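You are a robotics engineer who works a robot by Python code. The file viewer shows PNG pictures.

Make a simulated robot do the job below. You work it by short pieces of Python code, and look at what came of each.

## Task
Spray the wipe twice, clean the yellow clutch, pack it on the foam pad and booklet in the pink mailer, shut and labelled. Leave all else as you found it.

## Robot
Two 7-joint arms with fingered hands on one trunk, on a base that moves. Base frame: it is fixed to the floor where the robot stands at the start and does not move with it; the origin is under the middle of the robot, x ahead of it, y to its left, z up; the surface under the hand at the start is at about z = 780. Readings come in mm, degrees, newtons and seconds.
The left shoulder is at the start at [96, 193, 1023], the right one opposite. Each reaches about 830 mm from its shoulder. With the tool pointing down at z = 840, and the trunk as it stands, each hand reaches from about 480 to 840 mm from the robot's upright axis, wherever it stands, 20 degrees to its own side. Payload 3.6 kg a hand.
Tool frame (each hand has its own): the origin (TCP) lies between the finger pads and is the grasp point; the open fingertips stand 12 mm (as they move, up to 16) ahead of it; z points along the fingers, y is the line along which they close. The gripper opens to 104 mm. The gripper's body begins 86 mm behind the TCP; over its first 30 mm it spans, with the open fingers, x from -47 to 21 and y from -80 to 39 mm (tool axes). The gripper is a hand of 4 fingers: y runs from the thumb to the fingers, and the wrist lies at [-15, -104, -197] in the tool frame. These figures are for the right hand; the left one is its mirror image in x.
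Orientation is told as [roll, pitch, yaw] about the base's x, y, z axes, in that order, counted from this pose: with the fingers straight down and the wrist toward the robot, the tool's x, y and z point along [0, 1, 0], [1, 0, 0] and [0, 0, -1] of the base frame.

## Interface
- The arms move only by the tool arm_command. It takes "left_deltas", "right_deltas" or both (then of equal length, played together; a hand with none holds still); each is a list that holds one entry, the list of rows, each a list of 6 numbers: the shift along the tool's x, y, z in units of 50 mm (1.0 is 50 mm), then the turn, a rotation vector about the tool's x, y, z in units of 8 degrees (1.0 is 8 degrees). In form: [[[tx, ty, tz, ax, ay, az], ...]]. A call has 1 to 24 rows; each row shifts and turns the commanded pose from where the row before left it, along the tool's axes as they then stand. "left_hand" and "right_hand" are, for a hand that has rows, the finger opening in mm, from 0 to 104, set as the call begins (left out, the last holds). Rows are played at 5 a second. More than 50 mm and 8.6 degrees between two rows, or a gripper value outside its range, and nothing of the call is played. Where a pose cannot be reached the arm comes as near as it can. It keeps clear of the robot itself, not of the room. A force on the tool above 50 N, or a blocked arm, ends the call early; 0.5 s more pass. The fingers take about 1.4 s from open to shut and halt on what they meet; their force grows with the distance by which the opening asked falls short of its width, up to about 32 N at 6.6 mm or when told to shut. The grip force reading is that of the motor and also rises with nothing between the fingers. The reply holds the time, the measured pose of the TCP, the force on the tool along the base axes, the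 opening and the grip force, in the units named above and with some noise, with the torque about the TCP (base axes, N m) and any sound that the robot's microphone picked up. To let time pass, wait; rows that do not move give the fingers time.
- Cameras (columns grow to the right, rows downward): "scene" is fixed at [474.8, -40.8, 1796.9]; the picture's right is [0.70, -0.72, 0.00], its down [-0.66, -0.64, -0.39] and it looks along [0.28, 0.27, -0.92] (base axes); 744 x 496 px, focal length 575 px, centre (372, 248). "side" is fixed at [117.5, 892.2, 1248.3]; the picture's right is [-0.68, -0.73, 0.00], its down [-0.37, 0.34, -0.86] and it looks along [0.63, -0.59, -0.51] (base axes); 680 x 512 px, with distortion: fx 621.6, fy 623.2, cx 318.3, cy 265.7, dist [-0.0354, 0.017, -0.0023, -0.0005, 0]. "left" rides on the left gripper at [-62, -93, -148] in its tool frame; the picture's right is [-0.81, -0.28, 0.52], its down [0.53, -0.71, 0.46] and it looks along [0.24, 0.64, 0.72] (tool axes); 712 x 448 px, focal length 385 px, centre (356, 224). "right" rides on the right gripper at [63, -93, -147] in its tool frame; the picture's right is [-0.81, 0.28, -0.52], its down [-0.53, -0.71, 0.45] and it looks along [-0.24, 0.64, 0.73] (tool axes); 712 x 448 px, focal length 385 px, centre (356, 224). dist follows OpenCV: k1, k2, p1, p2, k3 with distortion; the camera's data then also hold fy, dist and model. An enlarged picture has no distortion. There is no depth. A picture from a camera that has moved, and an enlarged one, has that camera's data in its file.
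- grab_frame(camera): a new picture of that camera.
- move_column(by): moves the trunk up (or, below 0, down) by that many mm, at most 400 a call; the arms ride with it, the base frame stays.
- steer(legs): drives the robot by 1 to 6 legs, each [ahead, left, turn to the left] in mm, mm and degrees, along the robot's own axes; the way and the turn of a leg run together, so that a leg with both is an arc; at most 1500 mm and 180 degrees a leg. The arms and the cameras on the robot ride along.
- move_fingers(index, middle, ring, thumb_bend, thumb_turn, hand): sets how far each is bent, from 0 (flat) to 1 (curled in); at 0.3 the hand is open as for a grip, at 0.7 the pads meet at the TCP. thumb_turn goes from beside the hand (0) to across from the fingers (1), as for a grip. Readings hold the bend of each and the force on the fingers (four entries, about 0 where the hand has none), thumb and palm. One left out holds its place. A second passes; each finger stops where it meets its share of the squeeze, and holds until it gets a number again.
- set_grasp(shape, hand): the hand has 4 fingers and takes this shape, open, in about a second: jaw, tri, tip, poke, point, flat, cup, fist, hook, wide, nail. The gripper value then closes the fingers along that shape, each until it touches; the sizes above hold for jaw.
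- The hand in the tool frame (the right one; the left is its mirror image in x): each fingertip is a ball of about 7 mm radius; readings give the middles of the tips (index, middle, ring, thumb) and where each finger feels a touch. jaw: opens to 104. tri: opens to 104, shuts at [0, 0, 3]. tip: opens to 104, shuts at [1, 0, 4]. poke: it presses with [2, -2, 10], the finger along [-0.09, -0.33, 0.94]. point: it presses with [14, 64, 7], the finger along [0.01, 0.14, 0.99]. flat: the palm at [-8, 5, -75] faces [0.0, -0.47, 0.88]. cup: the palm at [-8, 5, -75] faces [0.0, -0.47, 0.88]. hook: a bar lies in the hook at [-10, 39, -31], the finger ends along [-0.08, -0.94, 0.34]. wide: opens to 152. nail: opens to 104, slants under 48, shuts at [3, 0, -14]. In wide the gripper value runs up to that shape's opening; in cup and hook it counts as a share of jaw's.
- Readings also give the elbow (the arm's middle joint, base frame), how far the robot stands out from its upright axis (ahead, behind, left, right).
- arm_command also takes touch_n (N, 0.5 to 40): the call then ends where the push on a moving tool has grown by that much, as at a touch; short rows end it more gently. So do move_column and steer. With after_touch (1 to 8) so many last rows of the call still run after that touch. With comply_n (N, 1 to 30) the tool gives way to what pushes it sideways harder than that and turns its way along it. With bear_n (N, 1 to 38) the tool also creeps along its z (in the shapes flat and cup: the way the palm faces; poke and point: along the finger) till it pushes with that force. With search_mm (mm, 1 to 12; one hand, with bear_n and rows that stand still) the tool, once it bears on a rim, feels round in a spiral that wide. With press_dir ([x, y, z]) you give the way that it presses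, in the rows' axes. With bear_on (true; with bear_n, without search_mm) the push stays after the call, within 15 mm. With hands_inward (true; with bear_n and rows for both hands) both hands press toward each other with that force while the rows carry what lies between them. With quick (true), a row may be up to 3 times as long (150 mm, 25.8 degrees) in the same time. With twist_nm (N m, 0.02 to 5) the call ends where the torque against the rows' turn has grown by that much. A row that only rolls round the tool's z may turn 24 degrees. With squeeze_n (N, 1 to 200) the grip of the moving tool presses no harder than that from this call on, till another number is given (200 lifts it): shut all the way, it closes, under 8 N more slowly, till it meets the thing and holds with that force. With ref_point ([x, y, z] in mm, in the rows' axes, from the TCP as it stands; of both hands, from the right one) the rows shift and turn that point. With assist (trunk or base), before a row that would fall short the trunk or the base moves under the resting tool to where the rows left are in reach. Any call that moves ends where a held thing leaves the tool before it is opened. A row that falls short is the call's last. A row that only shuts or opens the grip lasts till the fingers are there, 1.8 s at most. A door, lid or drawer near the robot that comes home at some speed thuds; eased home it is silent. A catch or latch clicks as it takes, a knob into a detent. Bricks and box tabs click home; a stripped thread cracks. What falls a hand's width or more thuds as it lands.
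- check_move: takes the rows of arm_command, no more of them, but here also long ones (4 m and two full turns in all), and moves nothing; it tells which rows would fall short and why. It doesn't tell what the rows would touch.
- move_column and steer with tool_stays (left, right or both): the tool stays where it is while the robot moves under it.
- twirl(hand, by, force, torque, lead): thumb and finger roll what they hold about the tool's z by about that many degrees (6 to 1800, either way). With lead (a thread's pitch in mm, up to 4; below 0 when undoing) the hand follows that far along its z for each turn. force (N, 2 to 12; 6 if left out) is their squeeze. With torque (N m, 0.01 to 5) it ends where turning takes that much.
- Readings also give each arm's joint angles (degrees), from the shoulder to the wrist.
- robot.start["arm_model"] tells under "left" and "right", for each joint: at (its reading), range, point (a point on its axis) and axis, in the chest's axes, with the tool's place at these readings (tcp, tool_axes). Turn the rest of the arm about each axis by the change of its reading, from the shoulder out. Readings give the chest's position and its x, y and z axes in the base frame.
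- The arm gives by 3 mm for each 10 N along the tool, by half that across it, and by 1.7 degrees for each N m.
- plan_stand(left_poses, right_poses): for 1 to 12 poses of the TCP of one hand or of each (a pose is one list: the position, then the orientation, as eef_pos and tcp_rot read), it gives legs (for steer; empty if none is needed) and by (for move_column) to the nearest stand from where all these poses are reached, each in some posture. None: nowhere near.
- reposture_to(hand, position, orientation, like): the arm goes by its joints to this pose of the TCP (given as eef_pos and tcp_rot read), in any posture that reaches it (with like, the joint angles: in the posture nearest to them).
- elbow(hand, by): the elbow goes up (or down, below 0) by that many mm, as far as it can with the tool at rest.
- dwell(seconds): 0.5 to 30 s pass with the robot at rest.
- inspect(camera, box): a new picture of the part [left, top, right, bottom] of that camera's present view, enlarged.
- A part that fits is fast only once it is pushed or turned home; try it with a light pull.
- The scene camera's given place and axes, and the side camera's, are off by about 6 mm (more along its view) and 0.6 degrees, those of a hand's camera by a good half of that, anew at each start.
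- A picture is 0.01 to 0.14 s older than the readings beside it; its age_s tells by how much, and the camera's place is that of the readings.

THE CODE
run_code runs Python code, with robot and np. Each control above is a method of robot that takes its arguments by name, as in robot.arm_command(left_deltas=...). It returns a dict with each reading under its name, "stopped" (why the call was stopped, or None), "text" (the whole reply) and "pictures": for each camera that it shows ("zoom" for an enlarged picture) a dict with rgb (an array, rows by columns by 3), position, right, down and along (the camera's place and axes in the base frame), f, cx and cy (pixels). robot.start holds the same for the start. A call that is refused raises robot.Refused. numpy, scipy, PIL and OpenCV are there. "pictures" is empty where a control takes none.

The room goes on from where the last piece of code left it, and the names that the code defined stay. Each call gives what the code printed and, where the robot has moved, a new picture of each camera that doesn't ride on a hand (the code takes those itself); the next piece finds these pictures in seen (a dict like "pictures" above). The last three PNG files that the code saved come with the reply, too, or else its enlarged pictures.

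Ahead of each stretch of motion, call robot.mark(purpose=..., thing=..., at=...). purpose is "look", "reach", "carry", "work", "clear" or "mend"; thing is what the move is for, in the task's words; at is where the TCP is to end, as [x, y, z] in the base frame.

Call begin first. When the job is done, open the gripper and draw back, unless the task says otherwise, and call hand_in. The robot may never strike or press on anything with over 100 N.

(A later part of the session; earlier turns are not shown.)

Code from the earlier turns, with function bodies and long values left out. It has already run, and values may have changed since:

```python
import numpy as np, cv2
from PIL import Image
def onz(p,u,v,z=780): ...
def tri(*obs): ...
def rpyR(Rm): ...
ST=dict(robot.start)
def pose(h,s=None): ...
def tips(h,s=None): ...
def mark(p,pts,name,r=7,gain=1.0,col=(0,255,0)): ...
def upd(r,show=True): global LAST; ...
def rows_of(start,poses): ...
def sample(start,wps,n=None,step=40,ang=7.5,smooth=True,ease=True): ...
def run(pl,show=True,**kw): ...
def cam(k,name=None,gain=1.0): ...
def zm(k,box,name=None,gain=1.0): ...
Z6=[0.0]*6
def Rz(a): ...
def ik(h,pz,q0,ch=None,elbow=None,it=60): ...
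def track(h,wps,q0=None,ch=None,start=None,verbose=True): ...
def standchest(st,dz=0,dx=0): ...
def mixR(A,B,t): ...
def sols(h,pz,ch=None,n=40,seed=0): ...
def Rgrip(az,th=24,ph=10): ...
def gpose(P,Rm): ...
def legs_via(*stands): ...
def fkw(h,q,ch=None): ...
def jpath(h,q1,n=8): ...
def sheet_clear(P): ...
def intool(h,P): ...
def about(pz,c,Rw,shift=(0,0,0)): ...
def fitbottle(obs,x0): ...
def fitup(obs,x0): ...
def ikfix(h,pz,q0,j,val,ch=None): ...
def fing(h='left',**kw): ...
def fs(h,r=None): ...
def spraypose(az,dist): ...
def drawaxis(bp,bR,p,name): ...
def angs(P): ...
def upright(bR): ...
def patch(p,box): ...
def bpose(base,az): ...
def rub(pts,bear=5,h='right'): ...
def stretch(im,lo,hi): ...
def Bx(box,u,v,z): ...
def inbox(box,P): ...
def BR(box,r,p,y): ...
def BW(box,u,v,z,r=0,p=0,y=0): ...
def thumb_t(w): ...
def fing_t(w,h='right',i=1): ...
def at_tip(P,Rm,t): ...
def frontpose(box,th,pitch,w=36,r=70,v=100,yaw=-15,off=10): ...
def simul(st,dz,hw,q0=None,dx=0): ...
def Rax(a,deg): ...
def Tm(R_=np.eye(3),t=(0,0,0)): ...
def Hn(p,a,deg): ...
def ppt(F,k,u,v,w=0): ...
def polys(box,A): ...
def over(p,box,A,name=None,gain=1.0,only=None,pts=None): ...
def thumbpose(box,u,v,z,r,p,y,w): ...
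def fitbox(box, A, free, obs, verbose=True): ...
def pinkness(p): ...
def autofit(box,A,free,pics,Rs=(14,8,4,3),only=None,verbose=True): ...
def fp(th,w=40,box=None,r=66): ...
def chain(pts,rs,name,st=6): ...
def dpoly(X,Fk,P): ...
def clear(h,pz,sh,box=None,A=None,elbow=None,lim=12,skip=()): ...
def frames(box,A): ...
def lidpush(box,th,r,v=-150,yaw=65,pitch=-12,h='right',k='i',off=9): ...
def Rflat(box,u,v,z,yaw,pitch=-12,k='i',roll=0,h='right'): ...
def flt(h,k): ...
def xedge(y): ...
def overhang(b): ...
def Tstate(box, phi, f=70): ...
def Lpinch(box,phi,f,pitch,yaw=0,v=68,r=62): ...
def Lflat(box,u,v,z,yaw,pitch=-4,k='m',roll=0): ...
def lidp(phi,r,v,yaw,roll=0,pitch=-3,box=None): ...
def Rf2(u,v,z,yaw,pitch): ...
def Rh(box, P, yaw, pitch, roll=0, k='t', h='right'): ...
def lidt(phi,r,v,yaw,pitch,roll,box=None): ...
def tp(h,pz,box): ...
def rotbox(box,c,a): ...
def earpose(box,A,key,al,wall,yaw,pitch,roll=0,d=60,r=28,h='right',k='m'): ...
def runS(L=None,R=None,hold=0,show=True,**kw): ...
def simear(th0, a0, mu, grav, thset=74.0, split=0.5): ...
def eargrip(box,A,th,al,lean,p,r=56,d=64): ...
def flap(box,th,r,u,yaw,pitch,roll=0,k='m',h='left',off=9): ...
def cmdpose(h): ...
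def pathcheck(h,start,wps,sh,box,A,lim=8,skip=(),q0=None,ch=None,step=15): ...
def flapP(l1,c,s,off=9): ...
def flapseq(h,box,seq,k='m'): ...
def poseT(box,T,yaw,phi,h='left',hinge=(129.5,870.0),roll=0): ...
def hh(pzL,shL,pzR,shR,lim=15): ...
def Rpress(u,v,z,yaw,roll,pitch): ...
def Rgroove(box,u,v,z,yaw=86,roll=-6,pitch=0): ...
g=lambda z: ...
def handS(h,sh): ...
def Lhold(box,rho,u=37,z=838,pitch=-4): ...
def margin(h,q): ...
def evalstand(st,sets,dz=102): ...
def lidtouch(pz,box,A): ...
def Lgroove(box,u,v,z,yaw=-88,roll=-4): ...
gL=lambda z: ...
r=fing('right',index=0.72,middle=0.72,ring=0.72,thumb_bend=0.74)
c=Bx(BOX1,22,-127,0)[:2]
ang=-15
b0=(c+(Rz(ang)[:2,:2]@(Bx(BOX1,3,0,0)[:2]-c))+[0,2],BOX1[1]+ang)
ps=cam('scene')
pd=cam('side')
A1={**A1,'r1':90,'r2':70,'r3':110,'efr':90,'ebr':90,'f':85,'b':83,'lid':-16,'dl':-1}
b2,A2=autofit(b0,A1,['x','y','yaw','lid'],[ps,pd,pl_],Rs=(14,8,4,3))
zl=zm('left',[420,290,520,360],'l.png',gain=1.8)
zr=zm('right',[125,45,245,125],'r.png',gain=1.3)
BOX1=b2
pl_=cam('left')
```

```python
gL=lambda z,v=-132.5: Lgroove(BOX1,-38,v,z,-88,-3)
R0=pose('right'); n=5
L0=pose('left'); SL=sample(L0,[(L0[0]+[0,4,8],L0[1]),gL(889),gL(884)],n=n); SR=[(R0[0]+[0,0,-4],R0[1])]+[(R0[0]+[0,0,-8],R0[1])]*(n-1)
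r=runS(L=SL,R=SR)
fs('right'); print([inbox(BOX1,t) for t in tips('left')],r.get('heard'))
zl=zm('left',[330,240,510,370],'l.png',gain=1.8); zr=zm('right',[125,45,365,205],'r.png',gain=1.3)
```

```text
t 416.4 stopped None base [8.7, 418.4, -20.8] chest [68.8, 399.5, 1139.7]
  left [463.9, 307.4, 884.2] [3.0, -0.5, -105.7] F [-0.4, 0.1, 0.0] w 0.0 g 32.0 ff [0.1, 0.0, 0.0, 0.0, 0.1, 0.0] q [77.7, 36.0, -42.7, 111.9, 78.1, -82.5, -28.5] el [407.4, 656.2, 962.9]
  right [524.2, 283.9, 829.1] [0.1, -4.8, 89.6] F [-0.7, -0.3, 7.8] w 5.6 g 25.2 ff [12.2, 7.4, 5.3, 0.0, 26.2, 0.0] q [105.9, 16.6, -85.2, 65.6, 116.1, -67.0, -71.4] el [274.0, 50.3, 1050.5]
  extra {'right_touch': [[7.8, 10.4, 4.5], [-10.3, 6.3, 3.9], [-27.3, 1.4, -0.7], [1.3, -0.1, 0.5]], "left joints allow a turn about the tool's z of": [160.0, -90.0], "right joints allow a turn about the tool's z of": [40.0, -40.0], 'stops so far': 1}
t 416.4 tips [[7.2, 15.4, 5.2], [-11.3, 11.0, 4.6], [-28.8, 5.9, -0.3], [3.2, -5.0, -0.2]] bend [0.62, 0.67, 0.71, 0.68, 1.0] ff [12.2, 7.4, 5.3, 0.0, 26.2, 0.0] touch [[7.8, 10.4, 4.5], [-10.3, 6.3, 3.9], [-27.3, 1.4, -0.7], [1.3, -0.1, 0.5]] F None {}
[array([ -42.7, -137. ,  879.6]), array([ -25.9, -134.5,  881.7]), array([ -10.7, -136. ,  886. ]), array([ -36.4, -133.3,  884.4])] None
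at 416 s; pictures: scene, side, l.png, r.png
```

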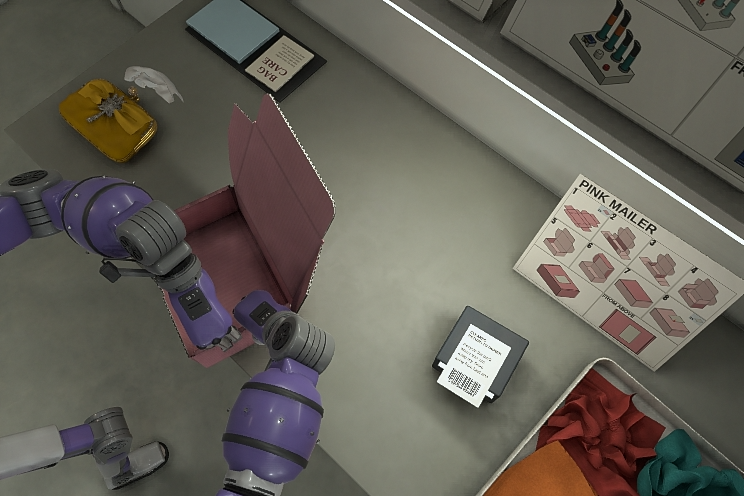

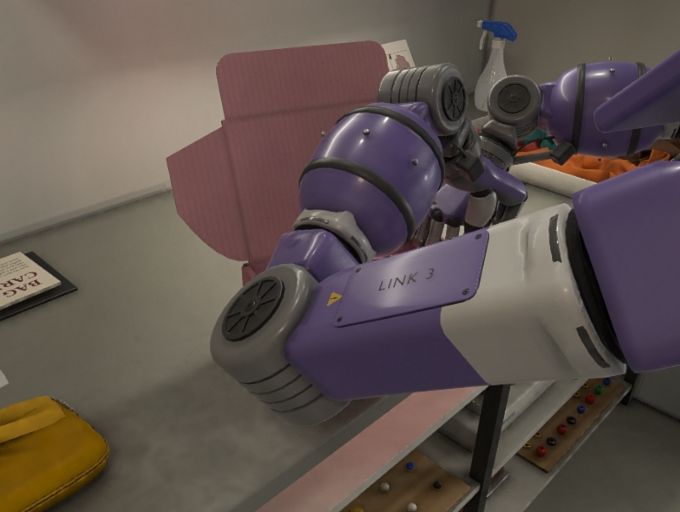

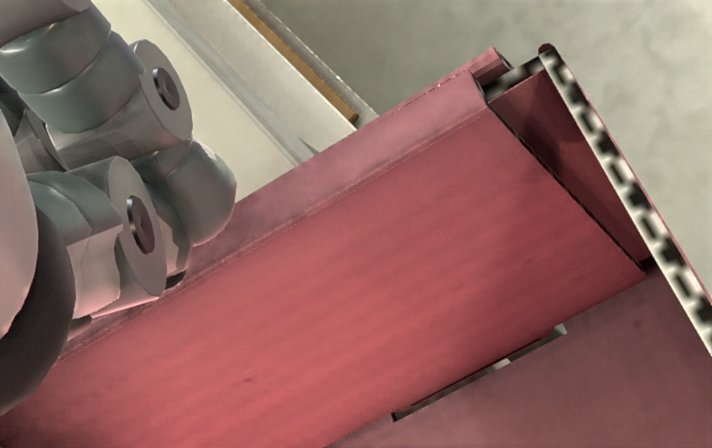

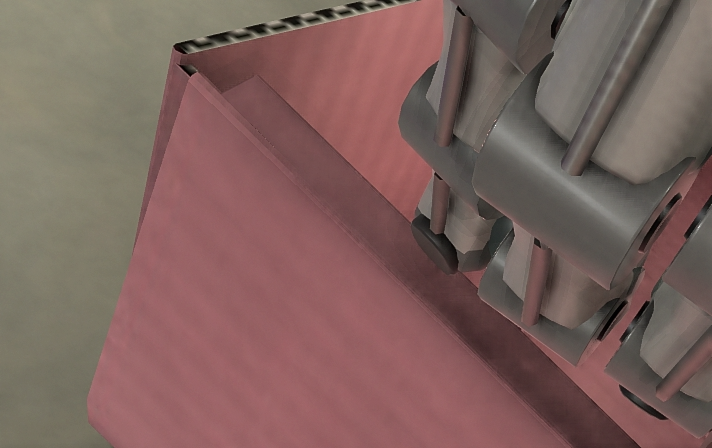

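```python
for a,b in (((485,104),(256,74)),((494,48),(193,74)),((470,72),(221,92))):
    X,e=tri((zl,*a),(zr,*b)); print(inbox(BOX1,X),e)
X,e=tri((zl,485,104),(zr,256,74))
for px in ((300,208),(150,297)): print('L',inbox(BOX1,onz(zl,*px,X[2])))
for px in ((400,215),(600,415)): print('R',inbox(BOX1,onz(zr,*px,X[2])))
mark(zl,tips('left'),'l.png',gain=1.8); mark(zr,tips('left'),'r.png',gain=1.3)
```

```text
[ -82.2 -133.2  868.3] [1.3, 1.3]
[ -86.2 -140.7  866.4] [1.2, 1.2]
[ -82.1 -139.3  866.6] [1.3, 1.3]
L [ -52.6 -132.8  868.3]
L [ -27.1 -132.4  868.3]
R [ -54.6 -133.4  868.3]
R [ -13.4 -133.8  868.3]
at 416 s; pictures: l.png, r.png
```

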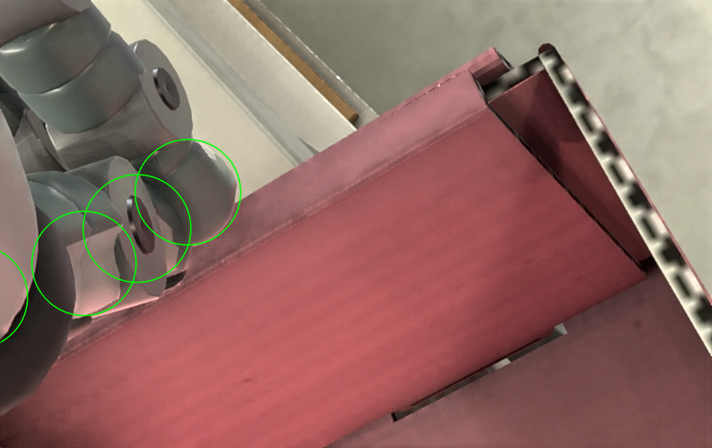

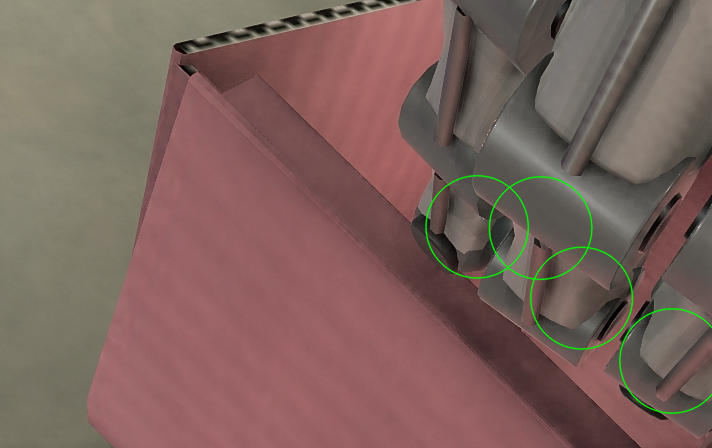

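```python
L0=pose('left'); sh=Rz(BOX1[1])@np.array([0,1.5,0])
S=[(L0[0]+sh+[0,0,-4],L0[1]),(L0[0]+sh+[0,0,-8],L0[1])]
r=run({'left_deltas':[rows_of(L0,S)+[Z6]*7]},bear_n=35,press_dir=[float(v) for v in L0[1].T@np.array([0,0,-1.])])
fs('left'); print([inbox(BOX1,t) for t in tips('left')],r.get('heard'))
zl=zm('left',[330,240,510,370],'l.png',gain=1.8); zr=zm('right',[125,45,365,205],'r.png',gain=1.3)
```

```text
t 418.7 stopped None base [8.7, 418.4, -20.8] chest [65.7, 398.0, 1140.0]
  left [463.0, 304.7, 877.3] [3.2, -1.6, -105.4] F [-1.3, -7.3, 32.5] w 0.0 g 32.3 ff [48.9, 0.1, 0.1, 0.0, 0.1, 0.0] q [76.2, 36.1, -42.7, 111.6, 77.6, -80.6, -29.6] el [400.6, 656.6, 961.9]
  right [523.8, 283.6, 828.8] [-0.1, -4.7, 89.5] F [2.6, -0.5, 5.9] w 5.7 g 26.5 ff [12.8, 8.2, 5.6, 0.1, 26.2, 0.1] q [105.8, 16.4, -85.2, 65.3, 116.0, -66.9, -71.5] el [276.8, 50.9, 1051.0]
  extra {'left_mean force': [-1.51, -3.56, 33.45], 'left_touch': [[-8.1, 1.5, 6.2], None, None, None], 'right_mean force': [2.16, -0.32, 5.46], 'right_touch': [[8.6, 11.4, 5.5], [-10.2, 6.9, 3.6], [-27.1, 1.6, -1.6], [0.8, -0.5, 1.2]], "left joints allow a turn about the tool's z of": [140.0, -100.0], 'stops so far': 1}
t 418.7 tips [[-6.3, -0.8, 3.3], [12.4, 1.0, 2.5], [26.5, 4.1, -0.4], [3.2, 2.6, -1.8]] bend [0.72, 0.72, 0.71, 0.76, 1.0] ff [48.9, 0.1, 0.1, 0.0, 0.1, 0.0] touch [[-8.1, 1.5, 6.2], None, None, None] F [-1.51, -3.56, 33.45] {}
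[array([ -43.4, -135.1,  873.6]), array([ -24.8, -136.2,  875.5]), array([ -10.7, -138.6,  879.3]), array([ -34.1, -138. ,  879.3])] None
at 419 s; pictures: scene, side, l.png, r.png
```

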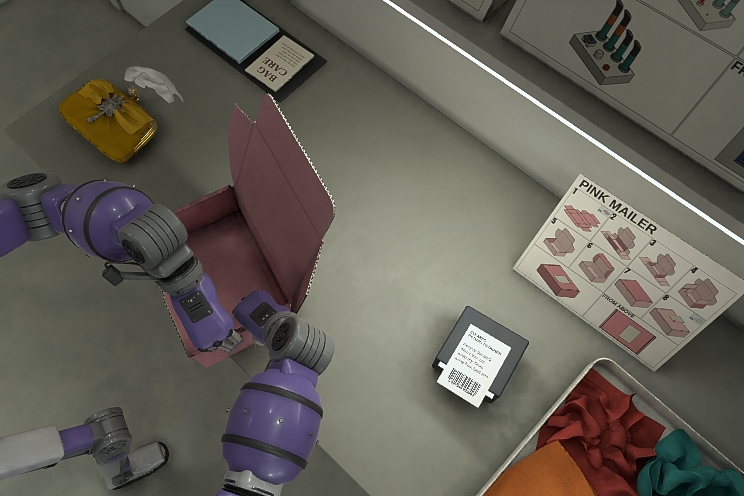

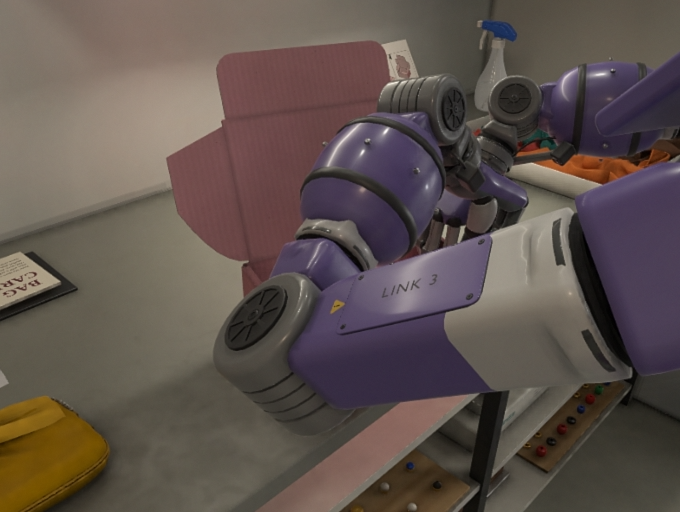

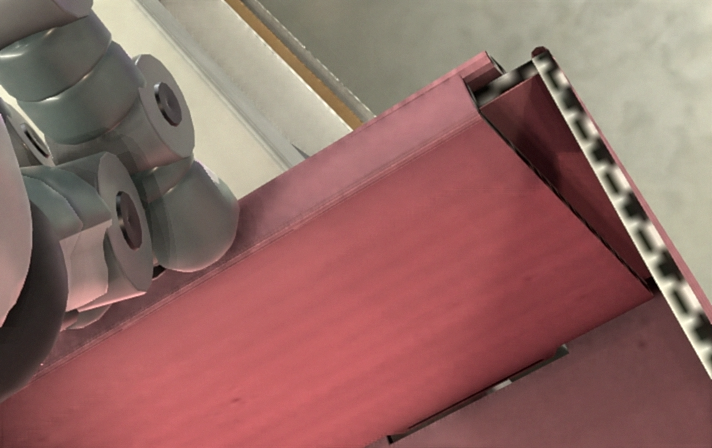

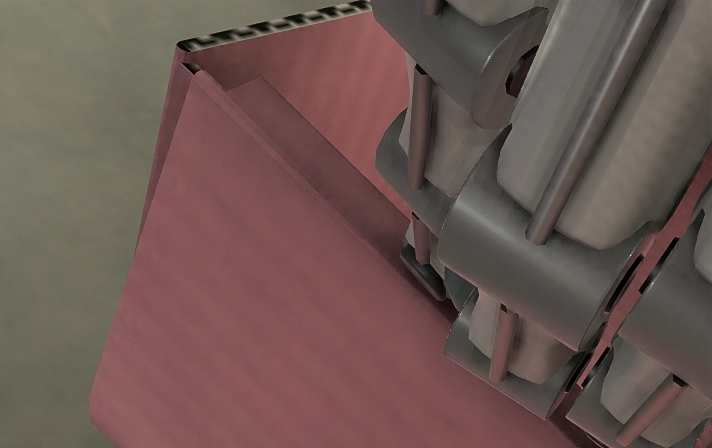

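```python
r=fing('right',index=0.57,middle=0.62,ring=0.66)
print(r['stopped'],r.get('heard'),ST['left_wrist_force'])
zl=zm('left',[330,250,510,380],'l.png',gain=1.8)
```

```text
t 420.2 tips [[7.4, 22.3, 5.4], [-10.5, 16.1, 4.7], [-29.2, 10.5, 0.2], [1.1, -4.4, 1.4]] bend [0.57, 0.63, 0.67, 0.77, 1.0] ff [0.0, 0.1, 0.0, 0.1, 1.7, 0.0] touch [None, None, None, [-1.0, 1.0, 0.9]] F [-0.82, -1.79, 1.98] {'heard': 'click, click'}
None click, click [-1.7, -8.2, 31.5]
at 420 s; pictures: scene, side, l.png
```

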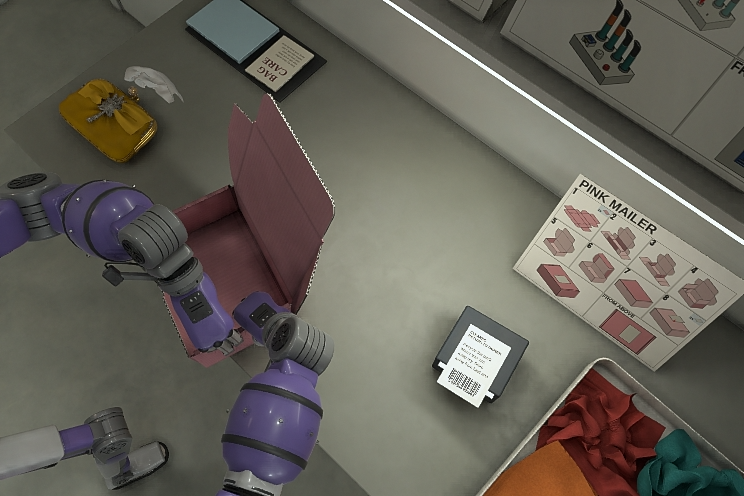

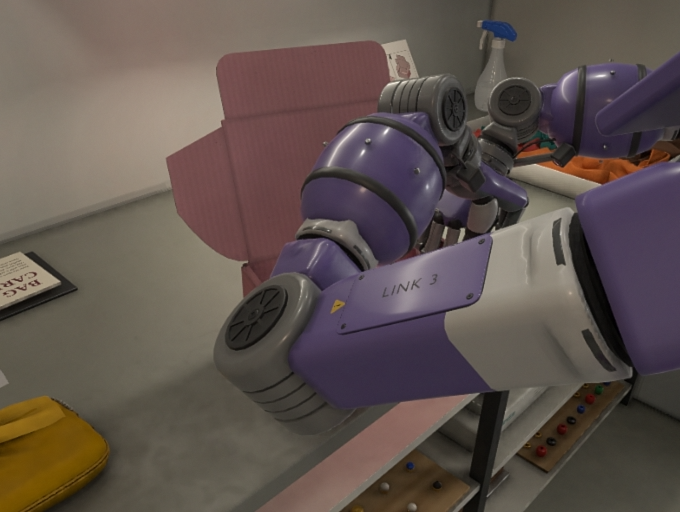

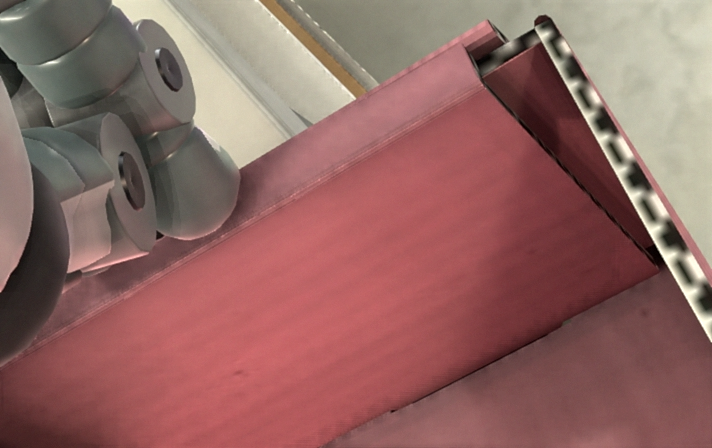

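```python
import inspect as _i
ps=cam('scene'); pd=cam('side'); pl_=cam('left'); pr=cam('right')
Image.fromarray(np.asarray(ps['rgb'])).resize((1488,992),Image.LANCZOS).save('a.png')
Image.fromarray(np.asarray(pd['rgb'])).resize((1360,1024),Image.LANCZOS).save('b.png')
Image.fromarray(np.vstack([np.asarray(pl_['rgb']),np.asarray(pr['rgb'])])).save('c.png')
print({k:v for k,v in ST.items()})
```

```text
...,
        [100,  98,  88],
        [ 99,  98,  88],
        [ 99,  98,  89]],

       [[ 68,  71,  65],
        [ 65,  68,  61],
        [ 64,  67,  61],
        ...,
        [100,  98,  88],
        [101,  99,  89],
        [101,  99,  90]],

       ...,

       [[110, 113, 100],
        [112, 115, 101],
        [113, 116, 103],
        ...,
        [ 12,  27,   4],
        [ 17,  30,   7],
        [ 17,  29,   7]],

       [[111, 114, 101],
        [112, 115, 102],
        [112, 115, 103],
        ...,
        [ 13,  27,   4],
        [ 18,  31,   8],
        [ 17,  30,   7]],

       [[108, 112,  98],
        [113, 116, 103],
        [113, 116, 103],
        ...,
        [ 15,  29,   6],
        [ 15,  30,   7],
        [ 18,  33,   9]]], shape=(496, 744, 3), dtype=uint8)}, 'right': {'position': array([ 348.4,  128.8, 1091.3]), 'right': array([ 0.3, -0.8,  0.5]), 'down': array([-0.7, -0.5, -0.5]), 'along': array([ 0.6, -0.2, -0.7]), 'f': 384.6, 'cx': 356.0, 'cy': 224.0, 'age_s': 0.028, 'rgb': array([[[175, 124, 120],
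        [180, 128, 126],
        [182, 129, 128],
        ...,
        [ 88,  84,  75],
        [ 89,  84,  75],
        [ 88,  83,  74]],

       [[180, 129, 126],
        [182, 130, 127],
        [182, 129, 127],
        ...,
        [ 86,  82,  73],
        [ 87,  82,  73],
        [ 87,  82,  74]],

       [[182, 130, 128],
        [184, 132, 130],
        [185, 132, 130],
        ...,
        [ 88,  83,  74],
        [ 87,  82,  73],
        [ 86,  81,  73]],

       ...,

       [[ 90,  86,  74],
        [ 91,  87,  75],
        [ 90,  87,  75],
        ...,
        [ 48,  43,  40],
        [ 50,  46,  42],
        [ 49,  45,  41]],

       [[ 92,  87,  76],
        [ 90,  86,  75],
        [ 90,  88,  77],
        ...,
        [ 49,  45,  42],
        [ 50,  46,  42],
        [ 48,  45,  40]],

       [[ 92,  86,  76],
        [ 90,  87,  75],
        [ 89,  88,  76],
        ...,
        [ 49,  45,  42],
        [ 49,  45,  42],
        [ 48,  45,  42]]], shape=(448, 712, 3), dtype=uint8)}, 'left': {'position': array([ 243.9,  387.5, 1093.1]), 'right': array([-0.3, -0.8, -0.5]), 'down': array([-0.7,  0.5, -0.5]), 'along': array([ 0.6,  0.2, -0.7]), 'f': 384.6, 'cx': 356.0, 'cy': 224.0, 'age_s': 0.022, 'rgb': array([[[ 96,  92,  84],
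        [ 96,  93,  84],
        [ 97,  94,  86],
        ...,
        [224, 164, 164],
        [223, 163, 163],
        [224, 166, 165]],

       [[ 96,  93,  85],
        [ 97,  94,  85],
        [ 97,  94,  85],
        ...,
        [223, 164, 163],
        [224, 165, 164],
        [224, 166, 164]],

       [[ 97,  95,  85],
        [ 97,  94,  85],
        [ 96,  93,  84],
        ...,
        [220, 162, 159],
        [220, 163, 160],
        [220, 163, 160]],

       ...,

       [[ 46,  45,  44],
        [ 46,  45,  44],
        [ 46,  45,  45],
        ...,
        [ 73,  72,  63],
        [ 74,  72,  63],
        [ 73,  71,  62]],

       [[ 47,  45,  44],
        [ 47,  45,  44],
        [ 47,  46,  46],
        ...,
        [ 73,  71,  62],
        [ 74,  72,  63],
        [ 74,  71,  62]],

       [[ 47,  46,  45],
        [ 46,  44,  44],
        [ 47,  45,  44],
        ...,
        [ 73,  71,  62],
        [ 73,  71,  62],
        [ 74,  72,  63]]], shape=(448, 712, 3), dtype=uint8)}, 'side': {'position': array([ 117.5,  892.2, 1248.3]), 'right': array([-0.7, -0.7,  0. ]), 'down': array([-0.4,  0.3, -0.9]), 'along': array([ 0.6, -0.6, -0.5]), 'f': 621.6, 'cx': 318.3, 'cy': 265.7, 'fy': 623.2, 'dist': array([-0.,  0., -0., -0.,  0.]), 'model': 'radial', 'age_s': 0.102, 'rgb': array([[[130, 121, 109],
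        [130, 120, 108],
        [131, 121, 110],
        ...,
        [ 89,  84,  74],
        [ 90,  85,  74],
        [ 90,  86,  75]],

       [[131, 122, 109],
        [130, 120, 108],
        [130, 119, 108],
        ...,
        [ 91,  86,  75],
        [ 91,  85,  75],
        [ 90,  83,  74]],

       [[130, 122, 109],
        [130, 120, 108],
        [131, 120, 108],
        ...,
        [ 90,  85,  74],
        [ 91,  85,  74],
        [ 91,  84,  74]],

       ...,

       [[119,  84,   1],
        [118,  83,   0],
        [117,  82,   0],
        ...,
        [ 87,  83,  72],
        [ 86,  83,  72],
        [ 86,  82,  72]],

       [[117,  83,   0],
        [117,  83,   1],
        [117,  82,   1],
        ...,
        [ 87,  84,  72],
        [ 86,  83,  71],
        [ 87,  83,  72]],

       [[117,  85,   2],
        [115,  82,   1],
        [115,  80,   1],
        ...,
        [ 86,  84,  71],
        [ 86,  84,  72],
        [ 86,  83,  70]]], shape=(512, 680, 3), dtype=uint8)}}, 'arm_model': {'left': {'at': [-5.14, 64.51, 85.49, 125.39, 89.32, -97.27, 10.05], 'range': [[-66.0, 170.0], [-23.0, 147.0], [-147.0, 147.0], [2.0, 144.0], [-164.0, 164.0], [-115.0, 115.0], [-172.0, 172.0]], 'point': [[20.0, 124.6, 0.0], [20.0, 192.6, 0.0], [16.4, 277.1, -40.1], [12.6, 486.8, -107.8], [28.4, 499.5, -13.3], [58.1, 465.6, 177.3], [110.9, 465.6, 161.9]], 'axis': [[0.0, -1.0, 0.0], [0.996, 0.0, -0.0896], [0.0386, -0.9027, 0.4286], [0.9865, -0.0338, -0.16], [-0.1519, 0.1732, -0.9731], [-0.0489, -0.9846, -0.1676], [-0.96, 0.0001, 0.2798]], 'slides': [False, False, False, False, False, False, False], 'tcp': [259.8, 450.6, 81.8], 'tool_axes': [[0.0001, 1.0, 0.0], [0.8013, -0.0001, 0.5983], [0.5983, -0.0001, -0.8013]]}, 'right': {'at': [131.18, 9.41, -70.57, 117.21, -114.95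, 114.73, -83.38], 'range': [[-66.0, 170.0], [-23.0, 147.0], [-147.0, 147.0], [2.0, 144.0], [-164.0, 164.0], [-115.0, 115.0], [-172.0, 172.0]], 'point': [[20.0, -124.6, 0.0], [20.0, -192.6, 0.0], [89.5, -207.9, 60.8], [248.7, -216.5, 212.9], [226.8, -125.2, 235.9], [142.4, 51.5, 239.1], [195.2, 51.5, 223.7]], 'axis': [[0.0, -1.0, 0.0], [0.6584, 0.0, -0.7526], [0.7425, -0.1635, 0.6496], [-0.6619, -0.3282, 0.674], [-0.4311, 0.9022, 0.0159], [-0.2769, -0.1154, -0.9539], [0.9604, 0.0001, -0.2788]], 'slides': [False, False, False, False, False, False, False], 'tcp': [344.2, 66.5, 143.7], 'tool_axes': [[-0.0001, 1.0, -0.0002], [0.8006, 0.0002, 0.5992], [0.5992, -0.0001, -0.8006]]}}, "right joints allow a turn about the tool's z of": [40.0, -40.0], 'stopped in row 4 (right hand)': "the force on the tool changed by as much as was asked; the commanded pose now lies on the row's line, as far along as the tool got", 'left_mean force': [-1.57, -8.01, 32.29], 'right_mean force': [-0.82, -1.79, 1.98], "left joints allow a turn about the tool's z of": [140.0, -100.0], 'left_touch': [[-7.0, 0.2, 4.9], None, None, None], 'the left forearm leant on something, up to 25 N': '', 'stops so far': 1, 'stopped in row 7 (left hand)': "the force on the tool changed by as much as was asked; the commanded pose now lies on the row's line, as far along as the tool got", 'the left forearm leant on something, up to 11 N': '', 'stopped in row 4 (left hand)': "the force on the tool changed by as much as was asked; the commanded pose now lies on the row's line, as far along as the tool got", 'stopped in row 2 (left hand)': 'the held thing left the tool; the commanded pose is now the measured one', 'heard': 'click, click', 'left_still pressing with': 35, 'stopped in row 5 (right hand)': "the force on the tool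 changed by as much as was asked; the commanded pose now lies on the row's line, as far along as the tool got", 'right_still pressing with': 20, 'right_touch': [None, None, None, [-1.0, 1.0, 0.9]], 'stopped in row 2 (right hand)': 'the held thing left the tool; the commanded pose is now the measured one', 'stopped in row 3 (left hand)': "the force on the tool changed by as much as was asked; the commanded pose now lies on the row's line, as far along as the tool got", 'stopped in row 6 (left hand)': 'the held thing left the tool; the commanded pose is now the measured one', 'stopped in row 7 (right hand)': "the force on the tool changed by as much as was asked; the commanded pose now lies on the row's line, as far along as the tool got"}
at 420 s; pictures: a.png, b.png, c.png
```

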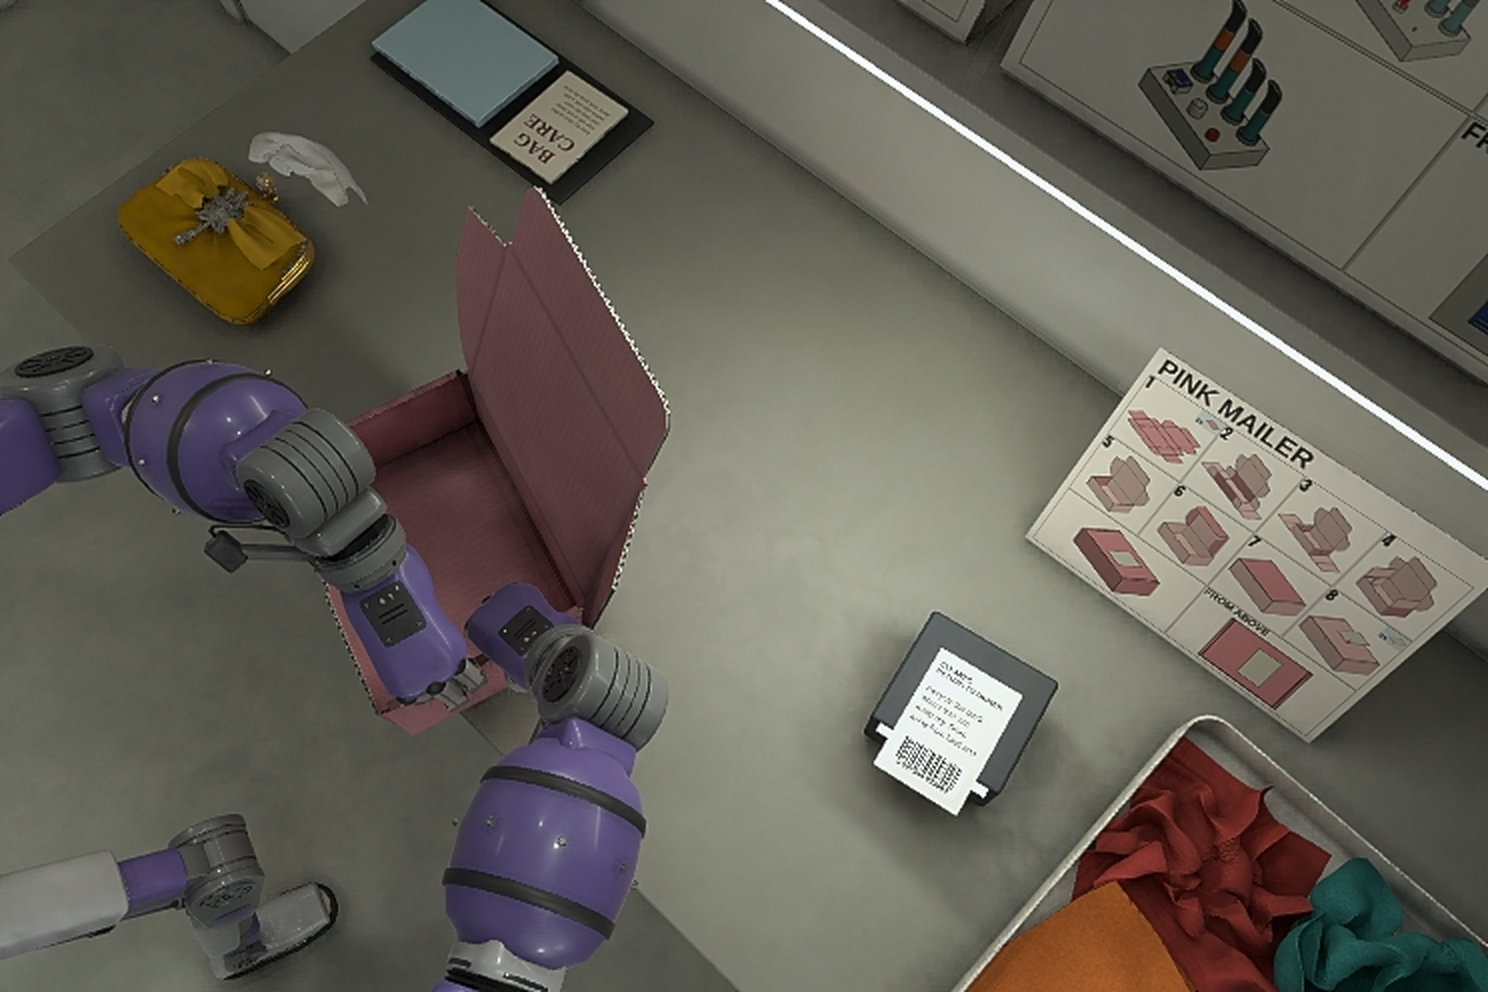

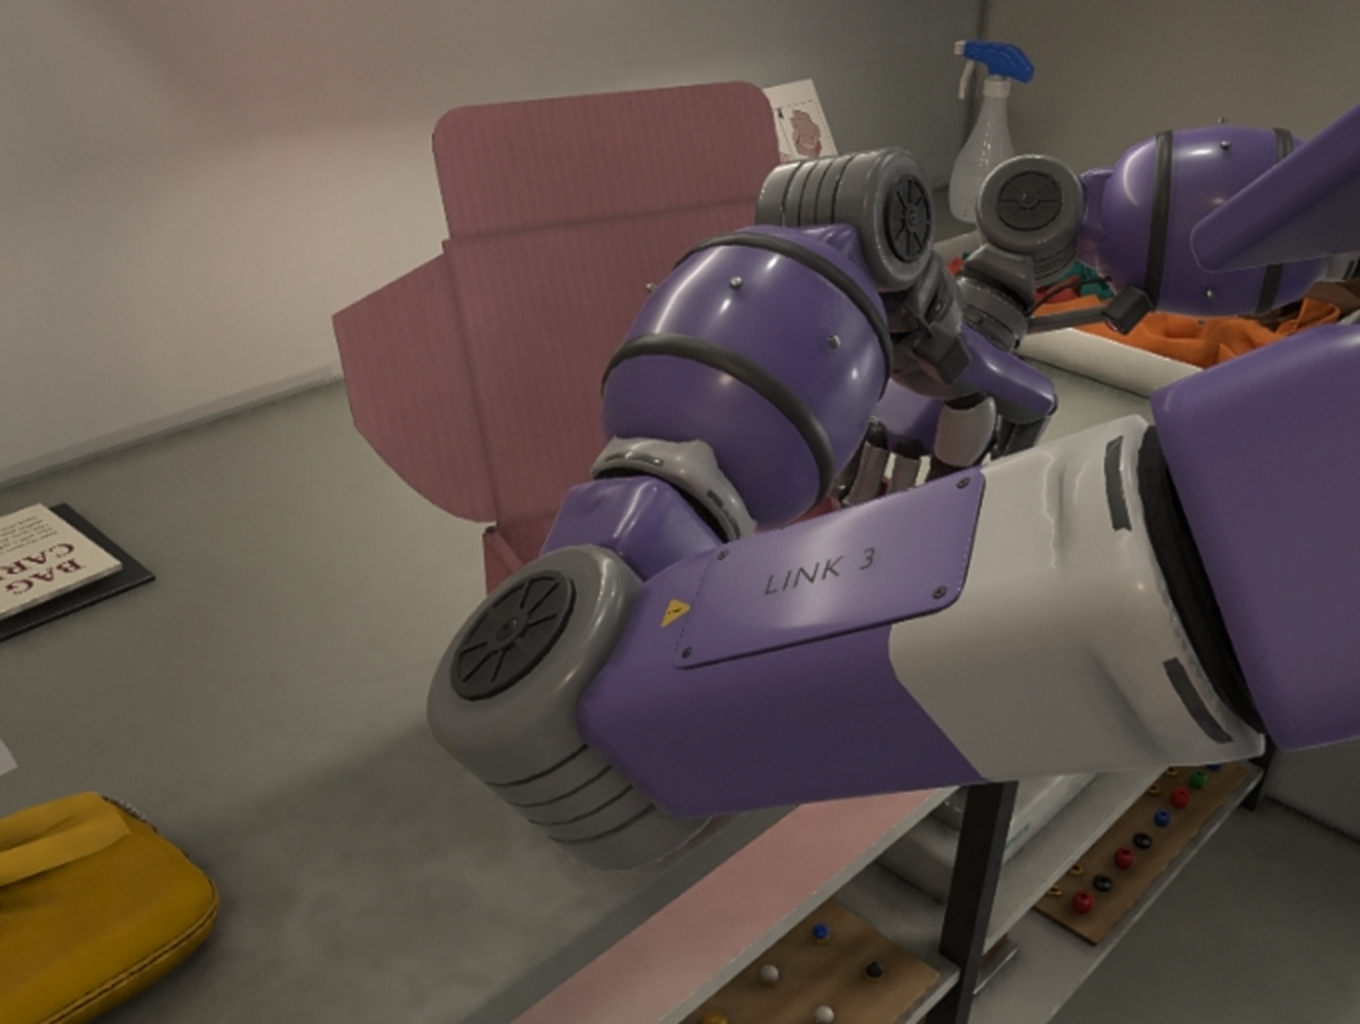

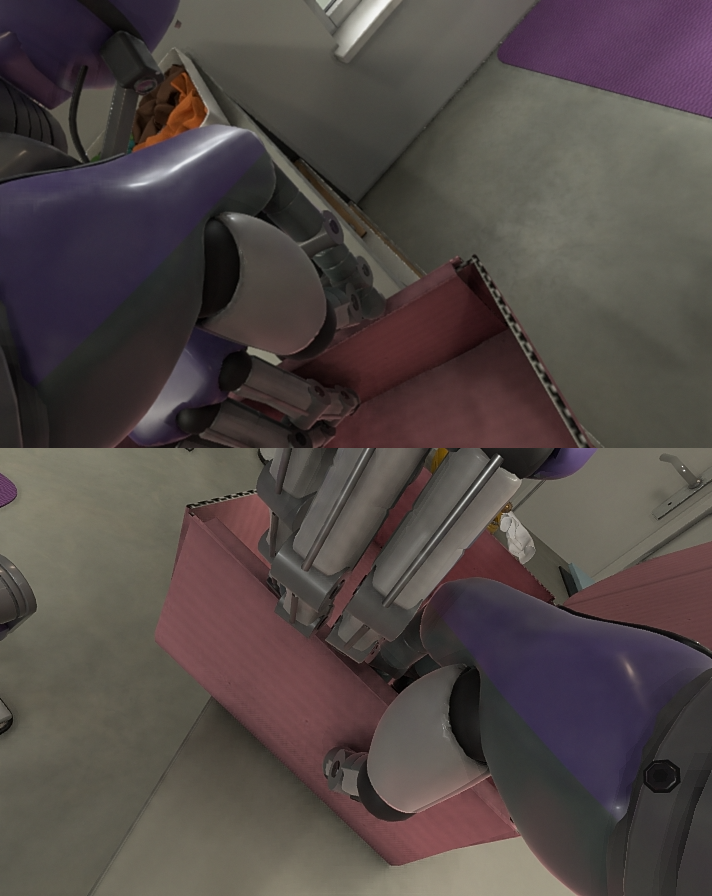

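```python
z1=zm('scene',[510,165,744,380],'a.png',1.4)
z2=zm('scene',[590,255,720,370],'b.png',1.4)
z3=zm('scene',[520,215,630,310],'c.png',1.4)
for h in('left','right'):
    print(h,{k:ST[h+'_'+k] for k in('eef_pos','tcp_rot','fingertips','bend','finger forces','joint angles','wrist_force')})
print(ST['robot x, y, heading'])
```

```text
left {'eef_pos': [463.0, 304.2, 877.0], 'tcp_rot': [3.2, -1.6, -105.4], 'fingertips': [[-6.1, -0.2, 2.0], [10.8, 3.3, 2.9], [26.5, 4.1, -0.4], [1.8, 2.8, -0.5]], 'bend': [0.72, 0.71, 0.71, 0.76, 1.0], 'finger forces': [57.0, 0.0, 0.0, 0.1, 0.0, 0.0], 'joint angles': [76.2, 36.0, -42.7, 111.6, 77.5, -80.6, -29.6], 'wrist_force': [-1.7, -8.2, 31.5]}
right {'eef_pos': [523.5, 281.1, 827.4], 'tcp_rot': [0.2, -4.5, 89.4], 'fingertips': [[7.4, 22.3, 5.4], [-10.5, 16.1, 4.7], [-29.2, 10.5, 0.2], [1.1, -4.4, 1.4]], 'bend': [0.57, 0.63, 0.67, 0.77, 1.0], 'finger forces': [0.0, 0.1, 0.0, 0.1, 1.7, 0.0], 'joint angles': [105.7, 16.4, -85.5, 65.4, 115.9, -67.0, -71.3], 'wrist_force': [-0.8, -1.3, 0.2]}
[8.7, 418.4, -20.8]
at 420 s; pictures: a.png, b.png, c.png
```

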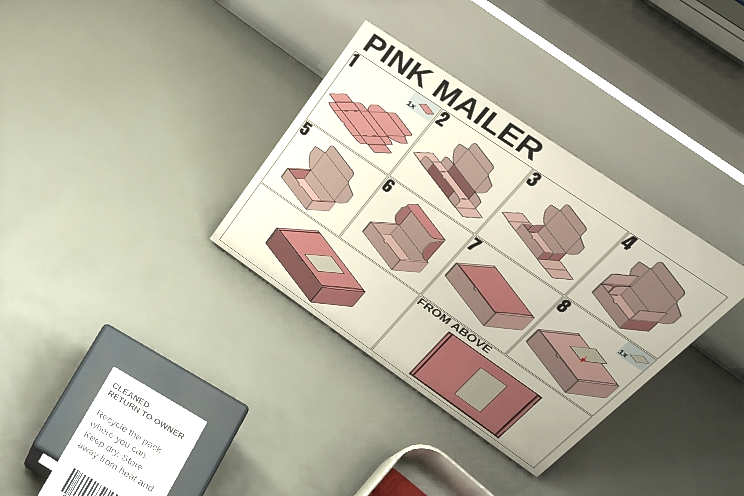

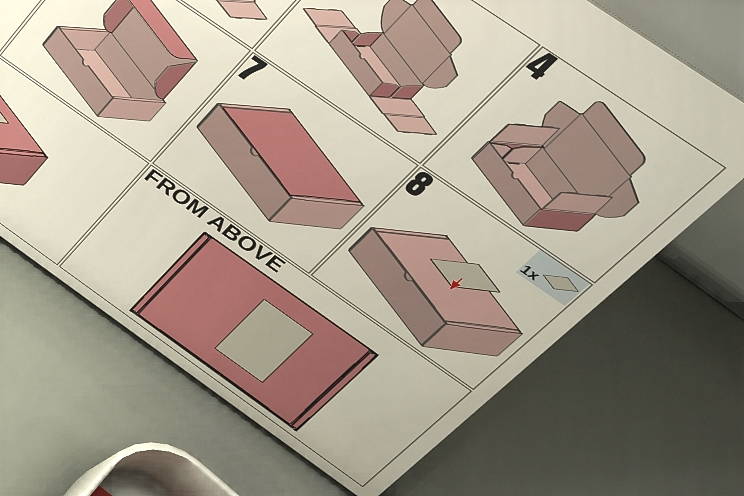

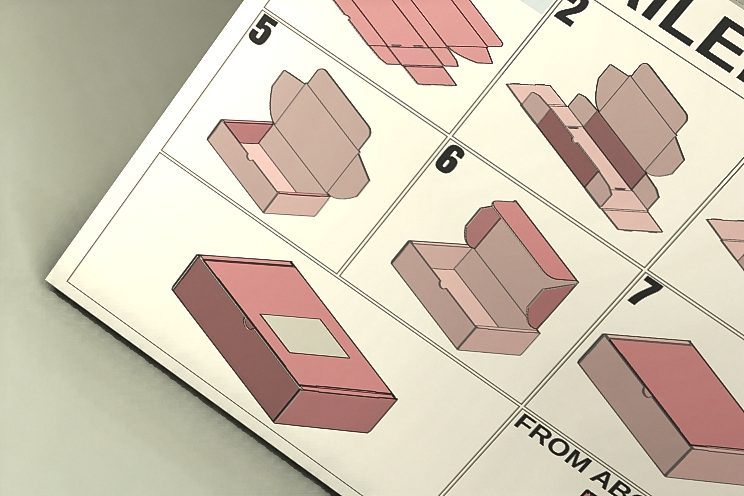

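```python
ps=cam('scene'); pd=cam('side')
a=over(ps,BOX1,A1,None,1.3,only=['lid','tuck','dl','dr','l1','l2','f','r2']); b=over(pd,BOX1,A1,None,1.2,only=['lid','tuck','dl','dr'])
Image.fromarray(a[60:400,120:400]).resize((840,1020),Image.LANCZOS).save('a.png'); Image.fromarray(b[20:320,140:440]).resize((900,900),Image.LANCZOS).save('b.png')
```

```text
at 420 s; pictures: a.png, b.png
```

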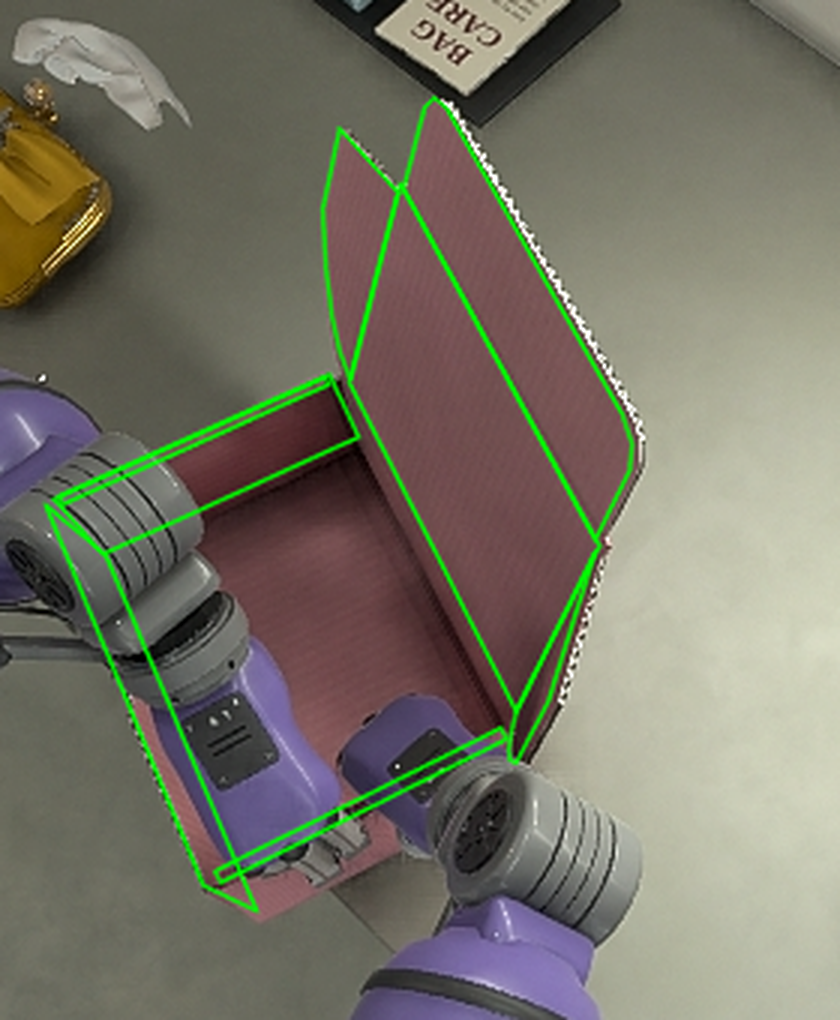

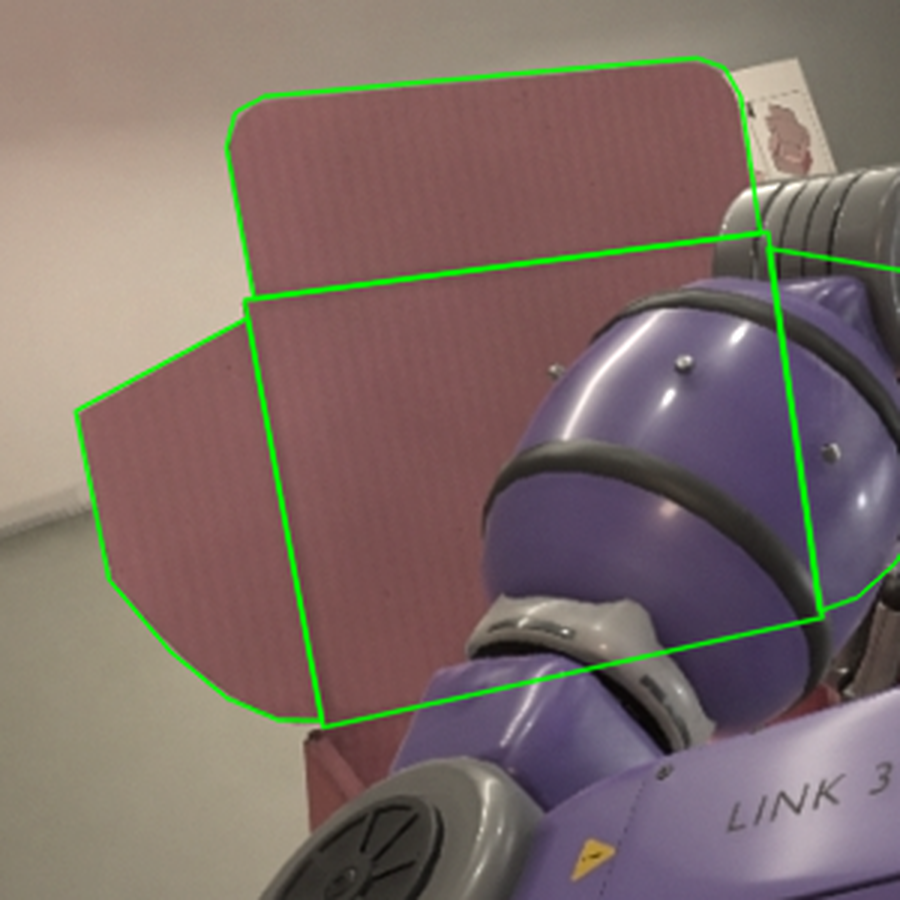

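```python
PT=np.array([0,0,3.5])
def tuckP(box,A,phi,lam,t=55,v=20):
    F=frames(box,{**A,'tuck':phi})['tuck']; e=F[:3,0]; n=F[:3,2]; vv=F[:3,1]
    z=-e; y=-n; Rm=np.stack([np.cross(y,z),y,z],1); Rm=Rax(-vv,lam)@Rm
    return at_tip((F@np.array([346+t,v,-1.5,1]))[:3],Rm,PT)
def dustP(box,A,al,lam,d=52,s=115):
    F=frames(box,{**A,'dl':al})['dl']; e=F[:3,1]; n=F[:3,2]; ss=F[:3,0]
    z=-e; y=-n; Rm=np.stack([np.cross(y,z),y,z],1); Rm=Rax(ss,lam)@Rm
    return at_tip((F@np.array([172+s,121+d,-1.5,1]))[:3],Rm,PT)
def seqcheck(h,seq,q0,ch=None,box=None,lim=10,skip=(),other=None):
    q=np.array(q0,float)
    for nm,pz,sh,A in seq:
        q,e,a,pts=ik(h,pz,q,ch,it=80)
        print(nm,np.round(pz[0]),np.round(rpyR(pz[1])),'q',np.round(q),'err',round(e+a,1),'el',np.round(pts[3]),clear(h,pz,sh,box,A,pts[3],lim=lim,skip=skip),(hh(pz,sh,*other) if other else ''))
    return q
TS=[(0,22),(15,28),(35,28),(60,16),(85,0),(112,-14)]
DS=[(0,20),(15,26),(35,24),(60,14),(80,6),(100,-4)]
seq=[('pre',tuckP(BOX1,A1,0,22,t=100),40.,A1)]+[(f't{p}',tuckP(BOX1,A1,p,l),3.,{**A1,'tuck':p}) for p,l in TS]+[('t60',tuckP(BOX1,A1,58,0),3.,{**A1,'tuck':58}),('tout',tuckP(BOX1,A1,58,0,t=105),40.,{**A1,'tuck':58})]
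A2={**A1,'tuck':56}
seq+=[('dpre',dustP(BOX1,A2,0,20,d=100),40.,A2)]+[(f'd{p}',dustP(BOX1,A2,p,l),3.,{**A2,'dl':p}) for p,l in DS]
q0,_=track('left',[(pose('left')[0]+[0,0,70],pose('left')[1]),seq[0][1]])
seqcheck('left',seq,q0,box=BOX1,other=(pose('right'),10.),skip=('tuck','dl'))
```

```text
left q [122.1  24.8 -46.1  57.3  47.7 -93.7  21.4] err 0.0 0.0 elbow [ 462.3  573.2 1156.7] wrist [ 650.4  424.2 1318.6]
pre [ 742.  379. 1120.] [  0.   1. -18.] q [122.  25. -46.  57.  48. -94.  21.] err 0.0 el [ 462.  573. 1157.] [] Lt-Rwrist 248
t0 [ 725.  385. 1078.] [  0.   1. -18.] q [114.  30. -45.  70.  48. -94.  27.] err 0.0 el [ 462.  600. 1118.] [] Lt-Rpalm 224
t15 [ 711.  389. 1082.] [  0. -20. -18.] q [102.  41. -43.  98.  38. -83.  40.] err 0.0 el [ 443.  665. 1070.] [] Lcam-Rwrist 206
t35 [ 692.  395. 1081.] [  0. -40. -18.] q [ 88.  50. -42. 117.  18. -70.  53.] err 0.0 el [ 411.  714. 1032.] [] Lcam-Rwrist 186
t60 [ 671.  402. 1070.] [  0. -53. -18.] q [ 76.  54. -40. 125.  -3. -63.  65.] err 0.0 el [ 382.  741. 1003.] [] Lcam-Rpalm 166
t85 [ 656.  407. 1052.] [  0. -62. -18.] q [ 64.  54. -39. 127. -24. -57.  75.] err 0.0 el [355. 753. 977.] [] Lcam-Rpalm 135
t112 [ 649.  409. 1026.] [  0. -75. -18.] q [ 51.  49. -37. 122. -56. -50.  93.] err 0.0 el [322. 747. 935.] [] Lcam-Rpalm 94
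t60 [ 673.  401. 1072.] [  0. -35. -18.] q [ 89.  51. -41. 119.  23. -76.  52.] err 0.0 el [ 411.  718. 1036.] [] Lt-Rpalm 194
tout [ 646.  410. 1113.] [  0. -35. -18.] q [ 93.  52. -38. 124.  29. -83.  51.] err 0.0 el [ 415.  722. 1055.] [] Lt-Rpalm 206
dpre [744. 593. 970.] [-82.  22.   4.] q [ 62.  57.  -8.  63. 113. -57.  38.] err 0.0 el [350. 773. 996.] [] Lt-Rpalm 319
d0 [729. 548. 970.] [-82.  22.   4.] q [ 57.  57. -10.  74. 110. -49.  46.] err 0.0 el [338. 778. 988.] [] Lt-Rpalm 281
d15 [716. 549. 976.] [-74.  17.  26.] q [ 44.  73. -15. 101.  62. -25. 108.] err 0.0 el [ 302.  832. 1042.] [] Lt-Rpalm 275
d35 [698. 546. 983.] [-70.  12.  43.] q [ 39.  63.  -5. 118.  23. -53. 135.] err 0.0 el [294. 813. 991.] [] Lt-Rpalm 262
d60 [679. 534. 989.] [-68.   6.  58.] q [ 47.  53. -14. 126.   3. -78. 140.] err 0.0 el [314. 774. 955.] [] Lwrist-Rpalm 236
d80 [668. 519. 991.] [-67.   2.  69.] q [ 56.  45. -25. 126. -12. -96. 139.] err 0.0 el [340. 725. 933.] [] Lwrist-Rpalm 188
d100 [663. 501. 991.] [-67.  -2.  78.] q [  63.   37.  -34.  121.  -25. -108.  138.] err 0.0 el [361. 678. 924.] [] Lwrist-Rpalm 142
at 420 s; pictures: none, as the robot has not moved
```

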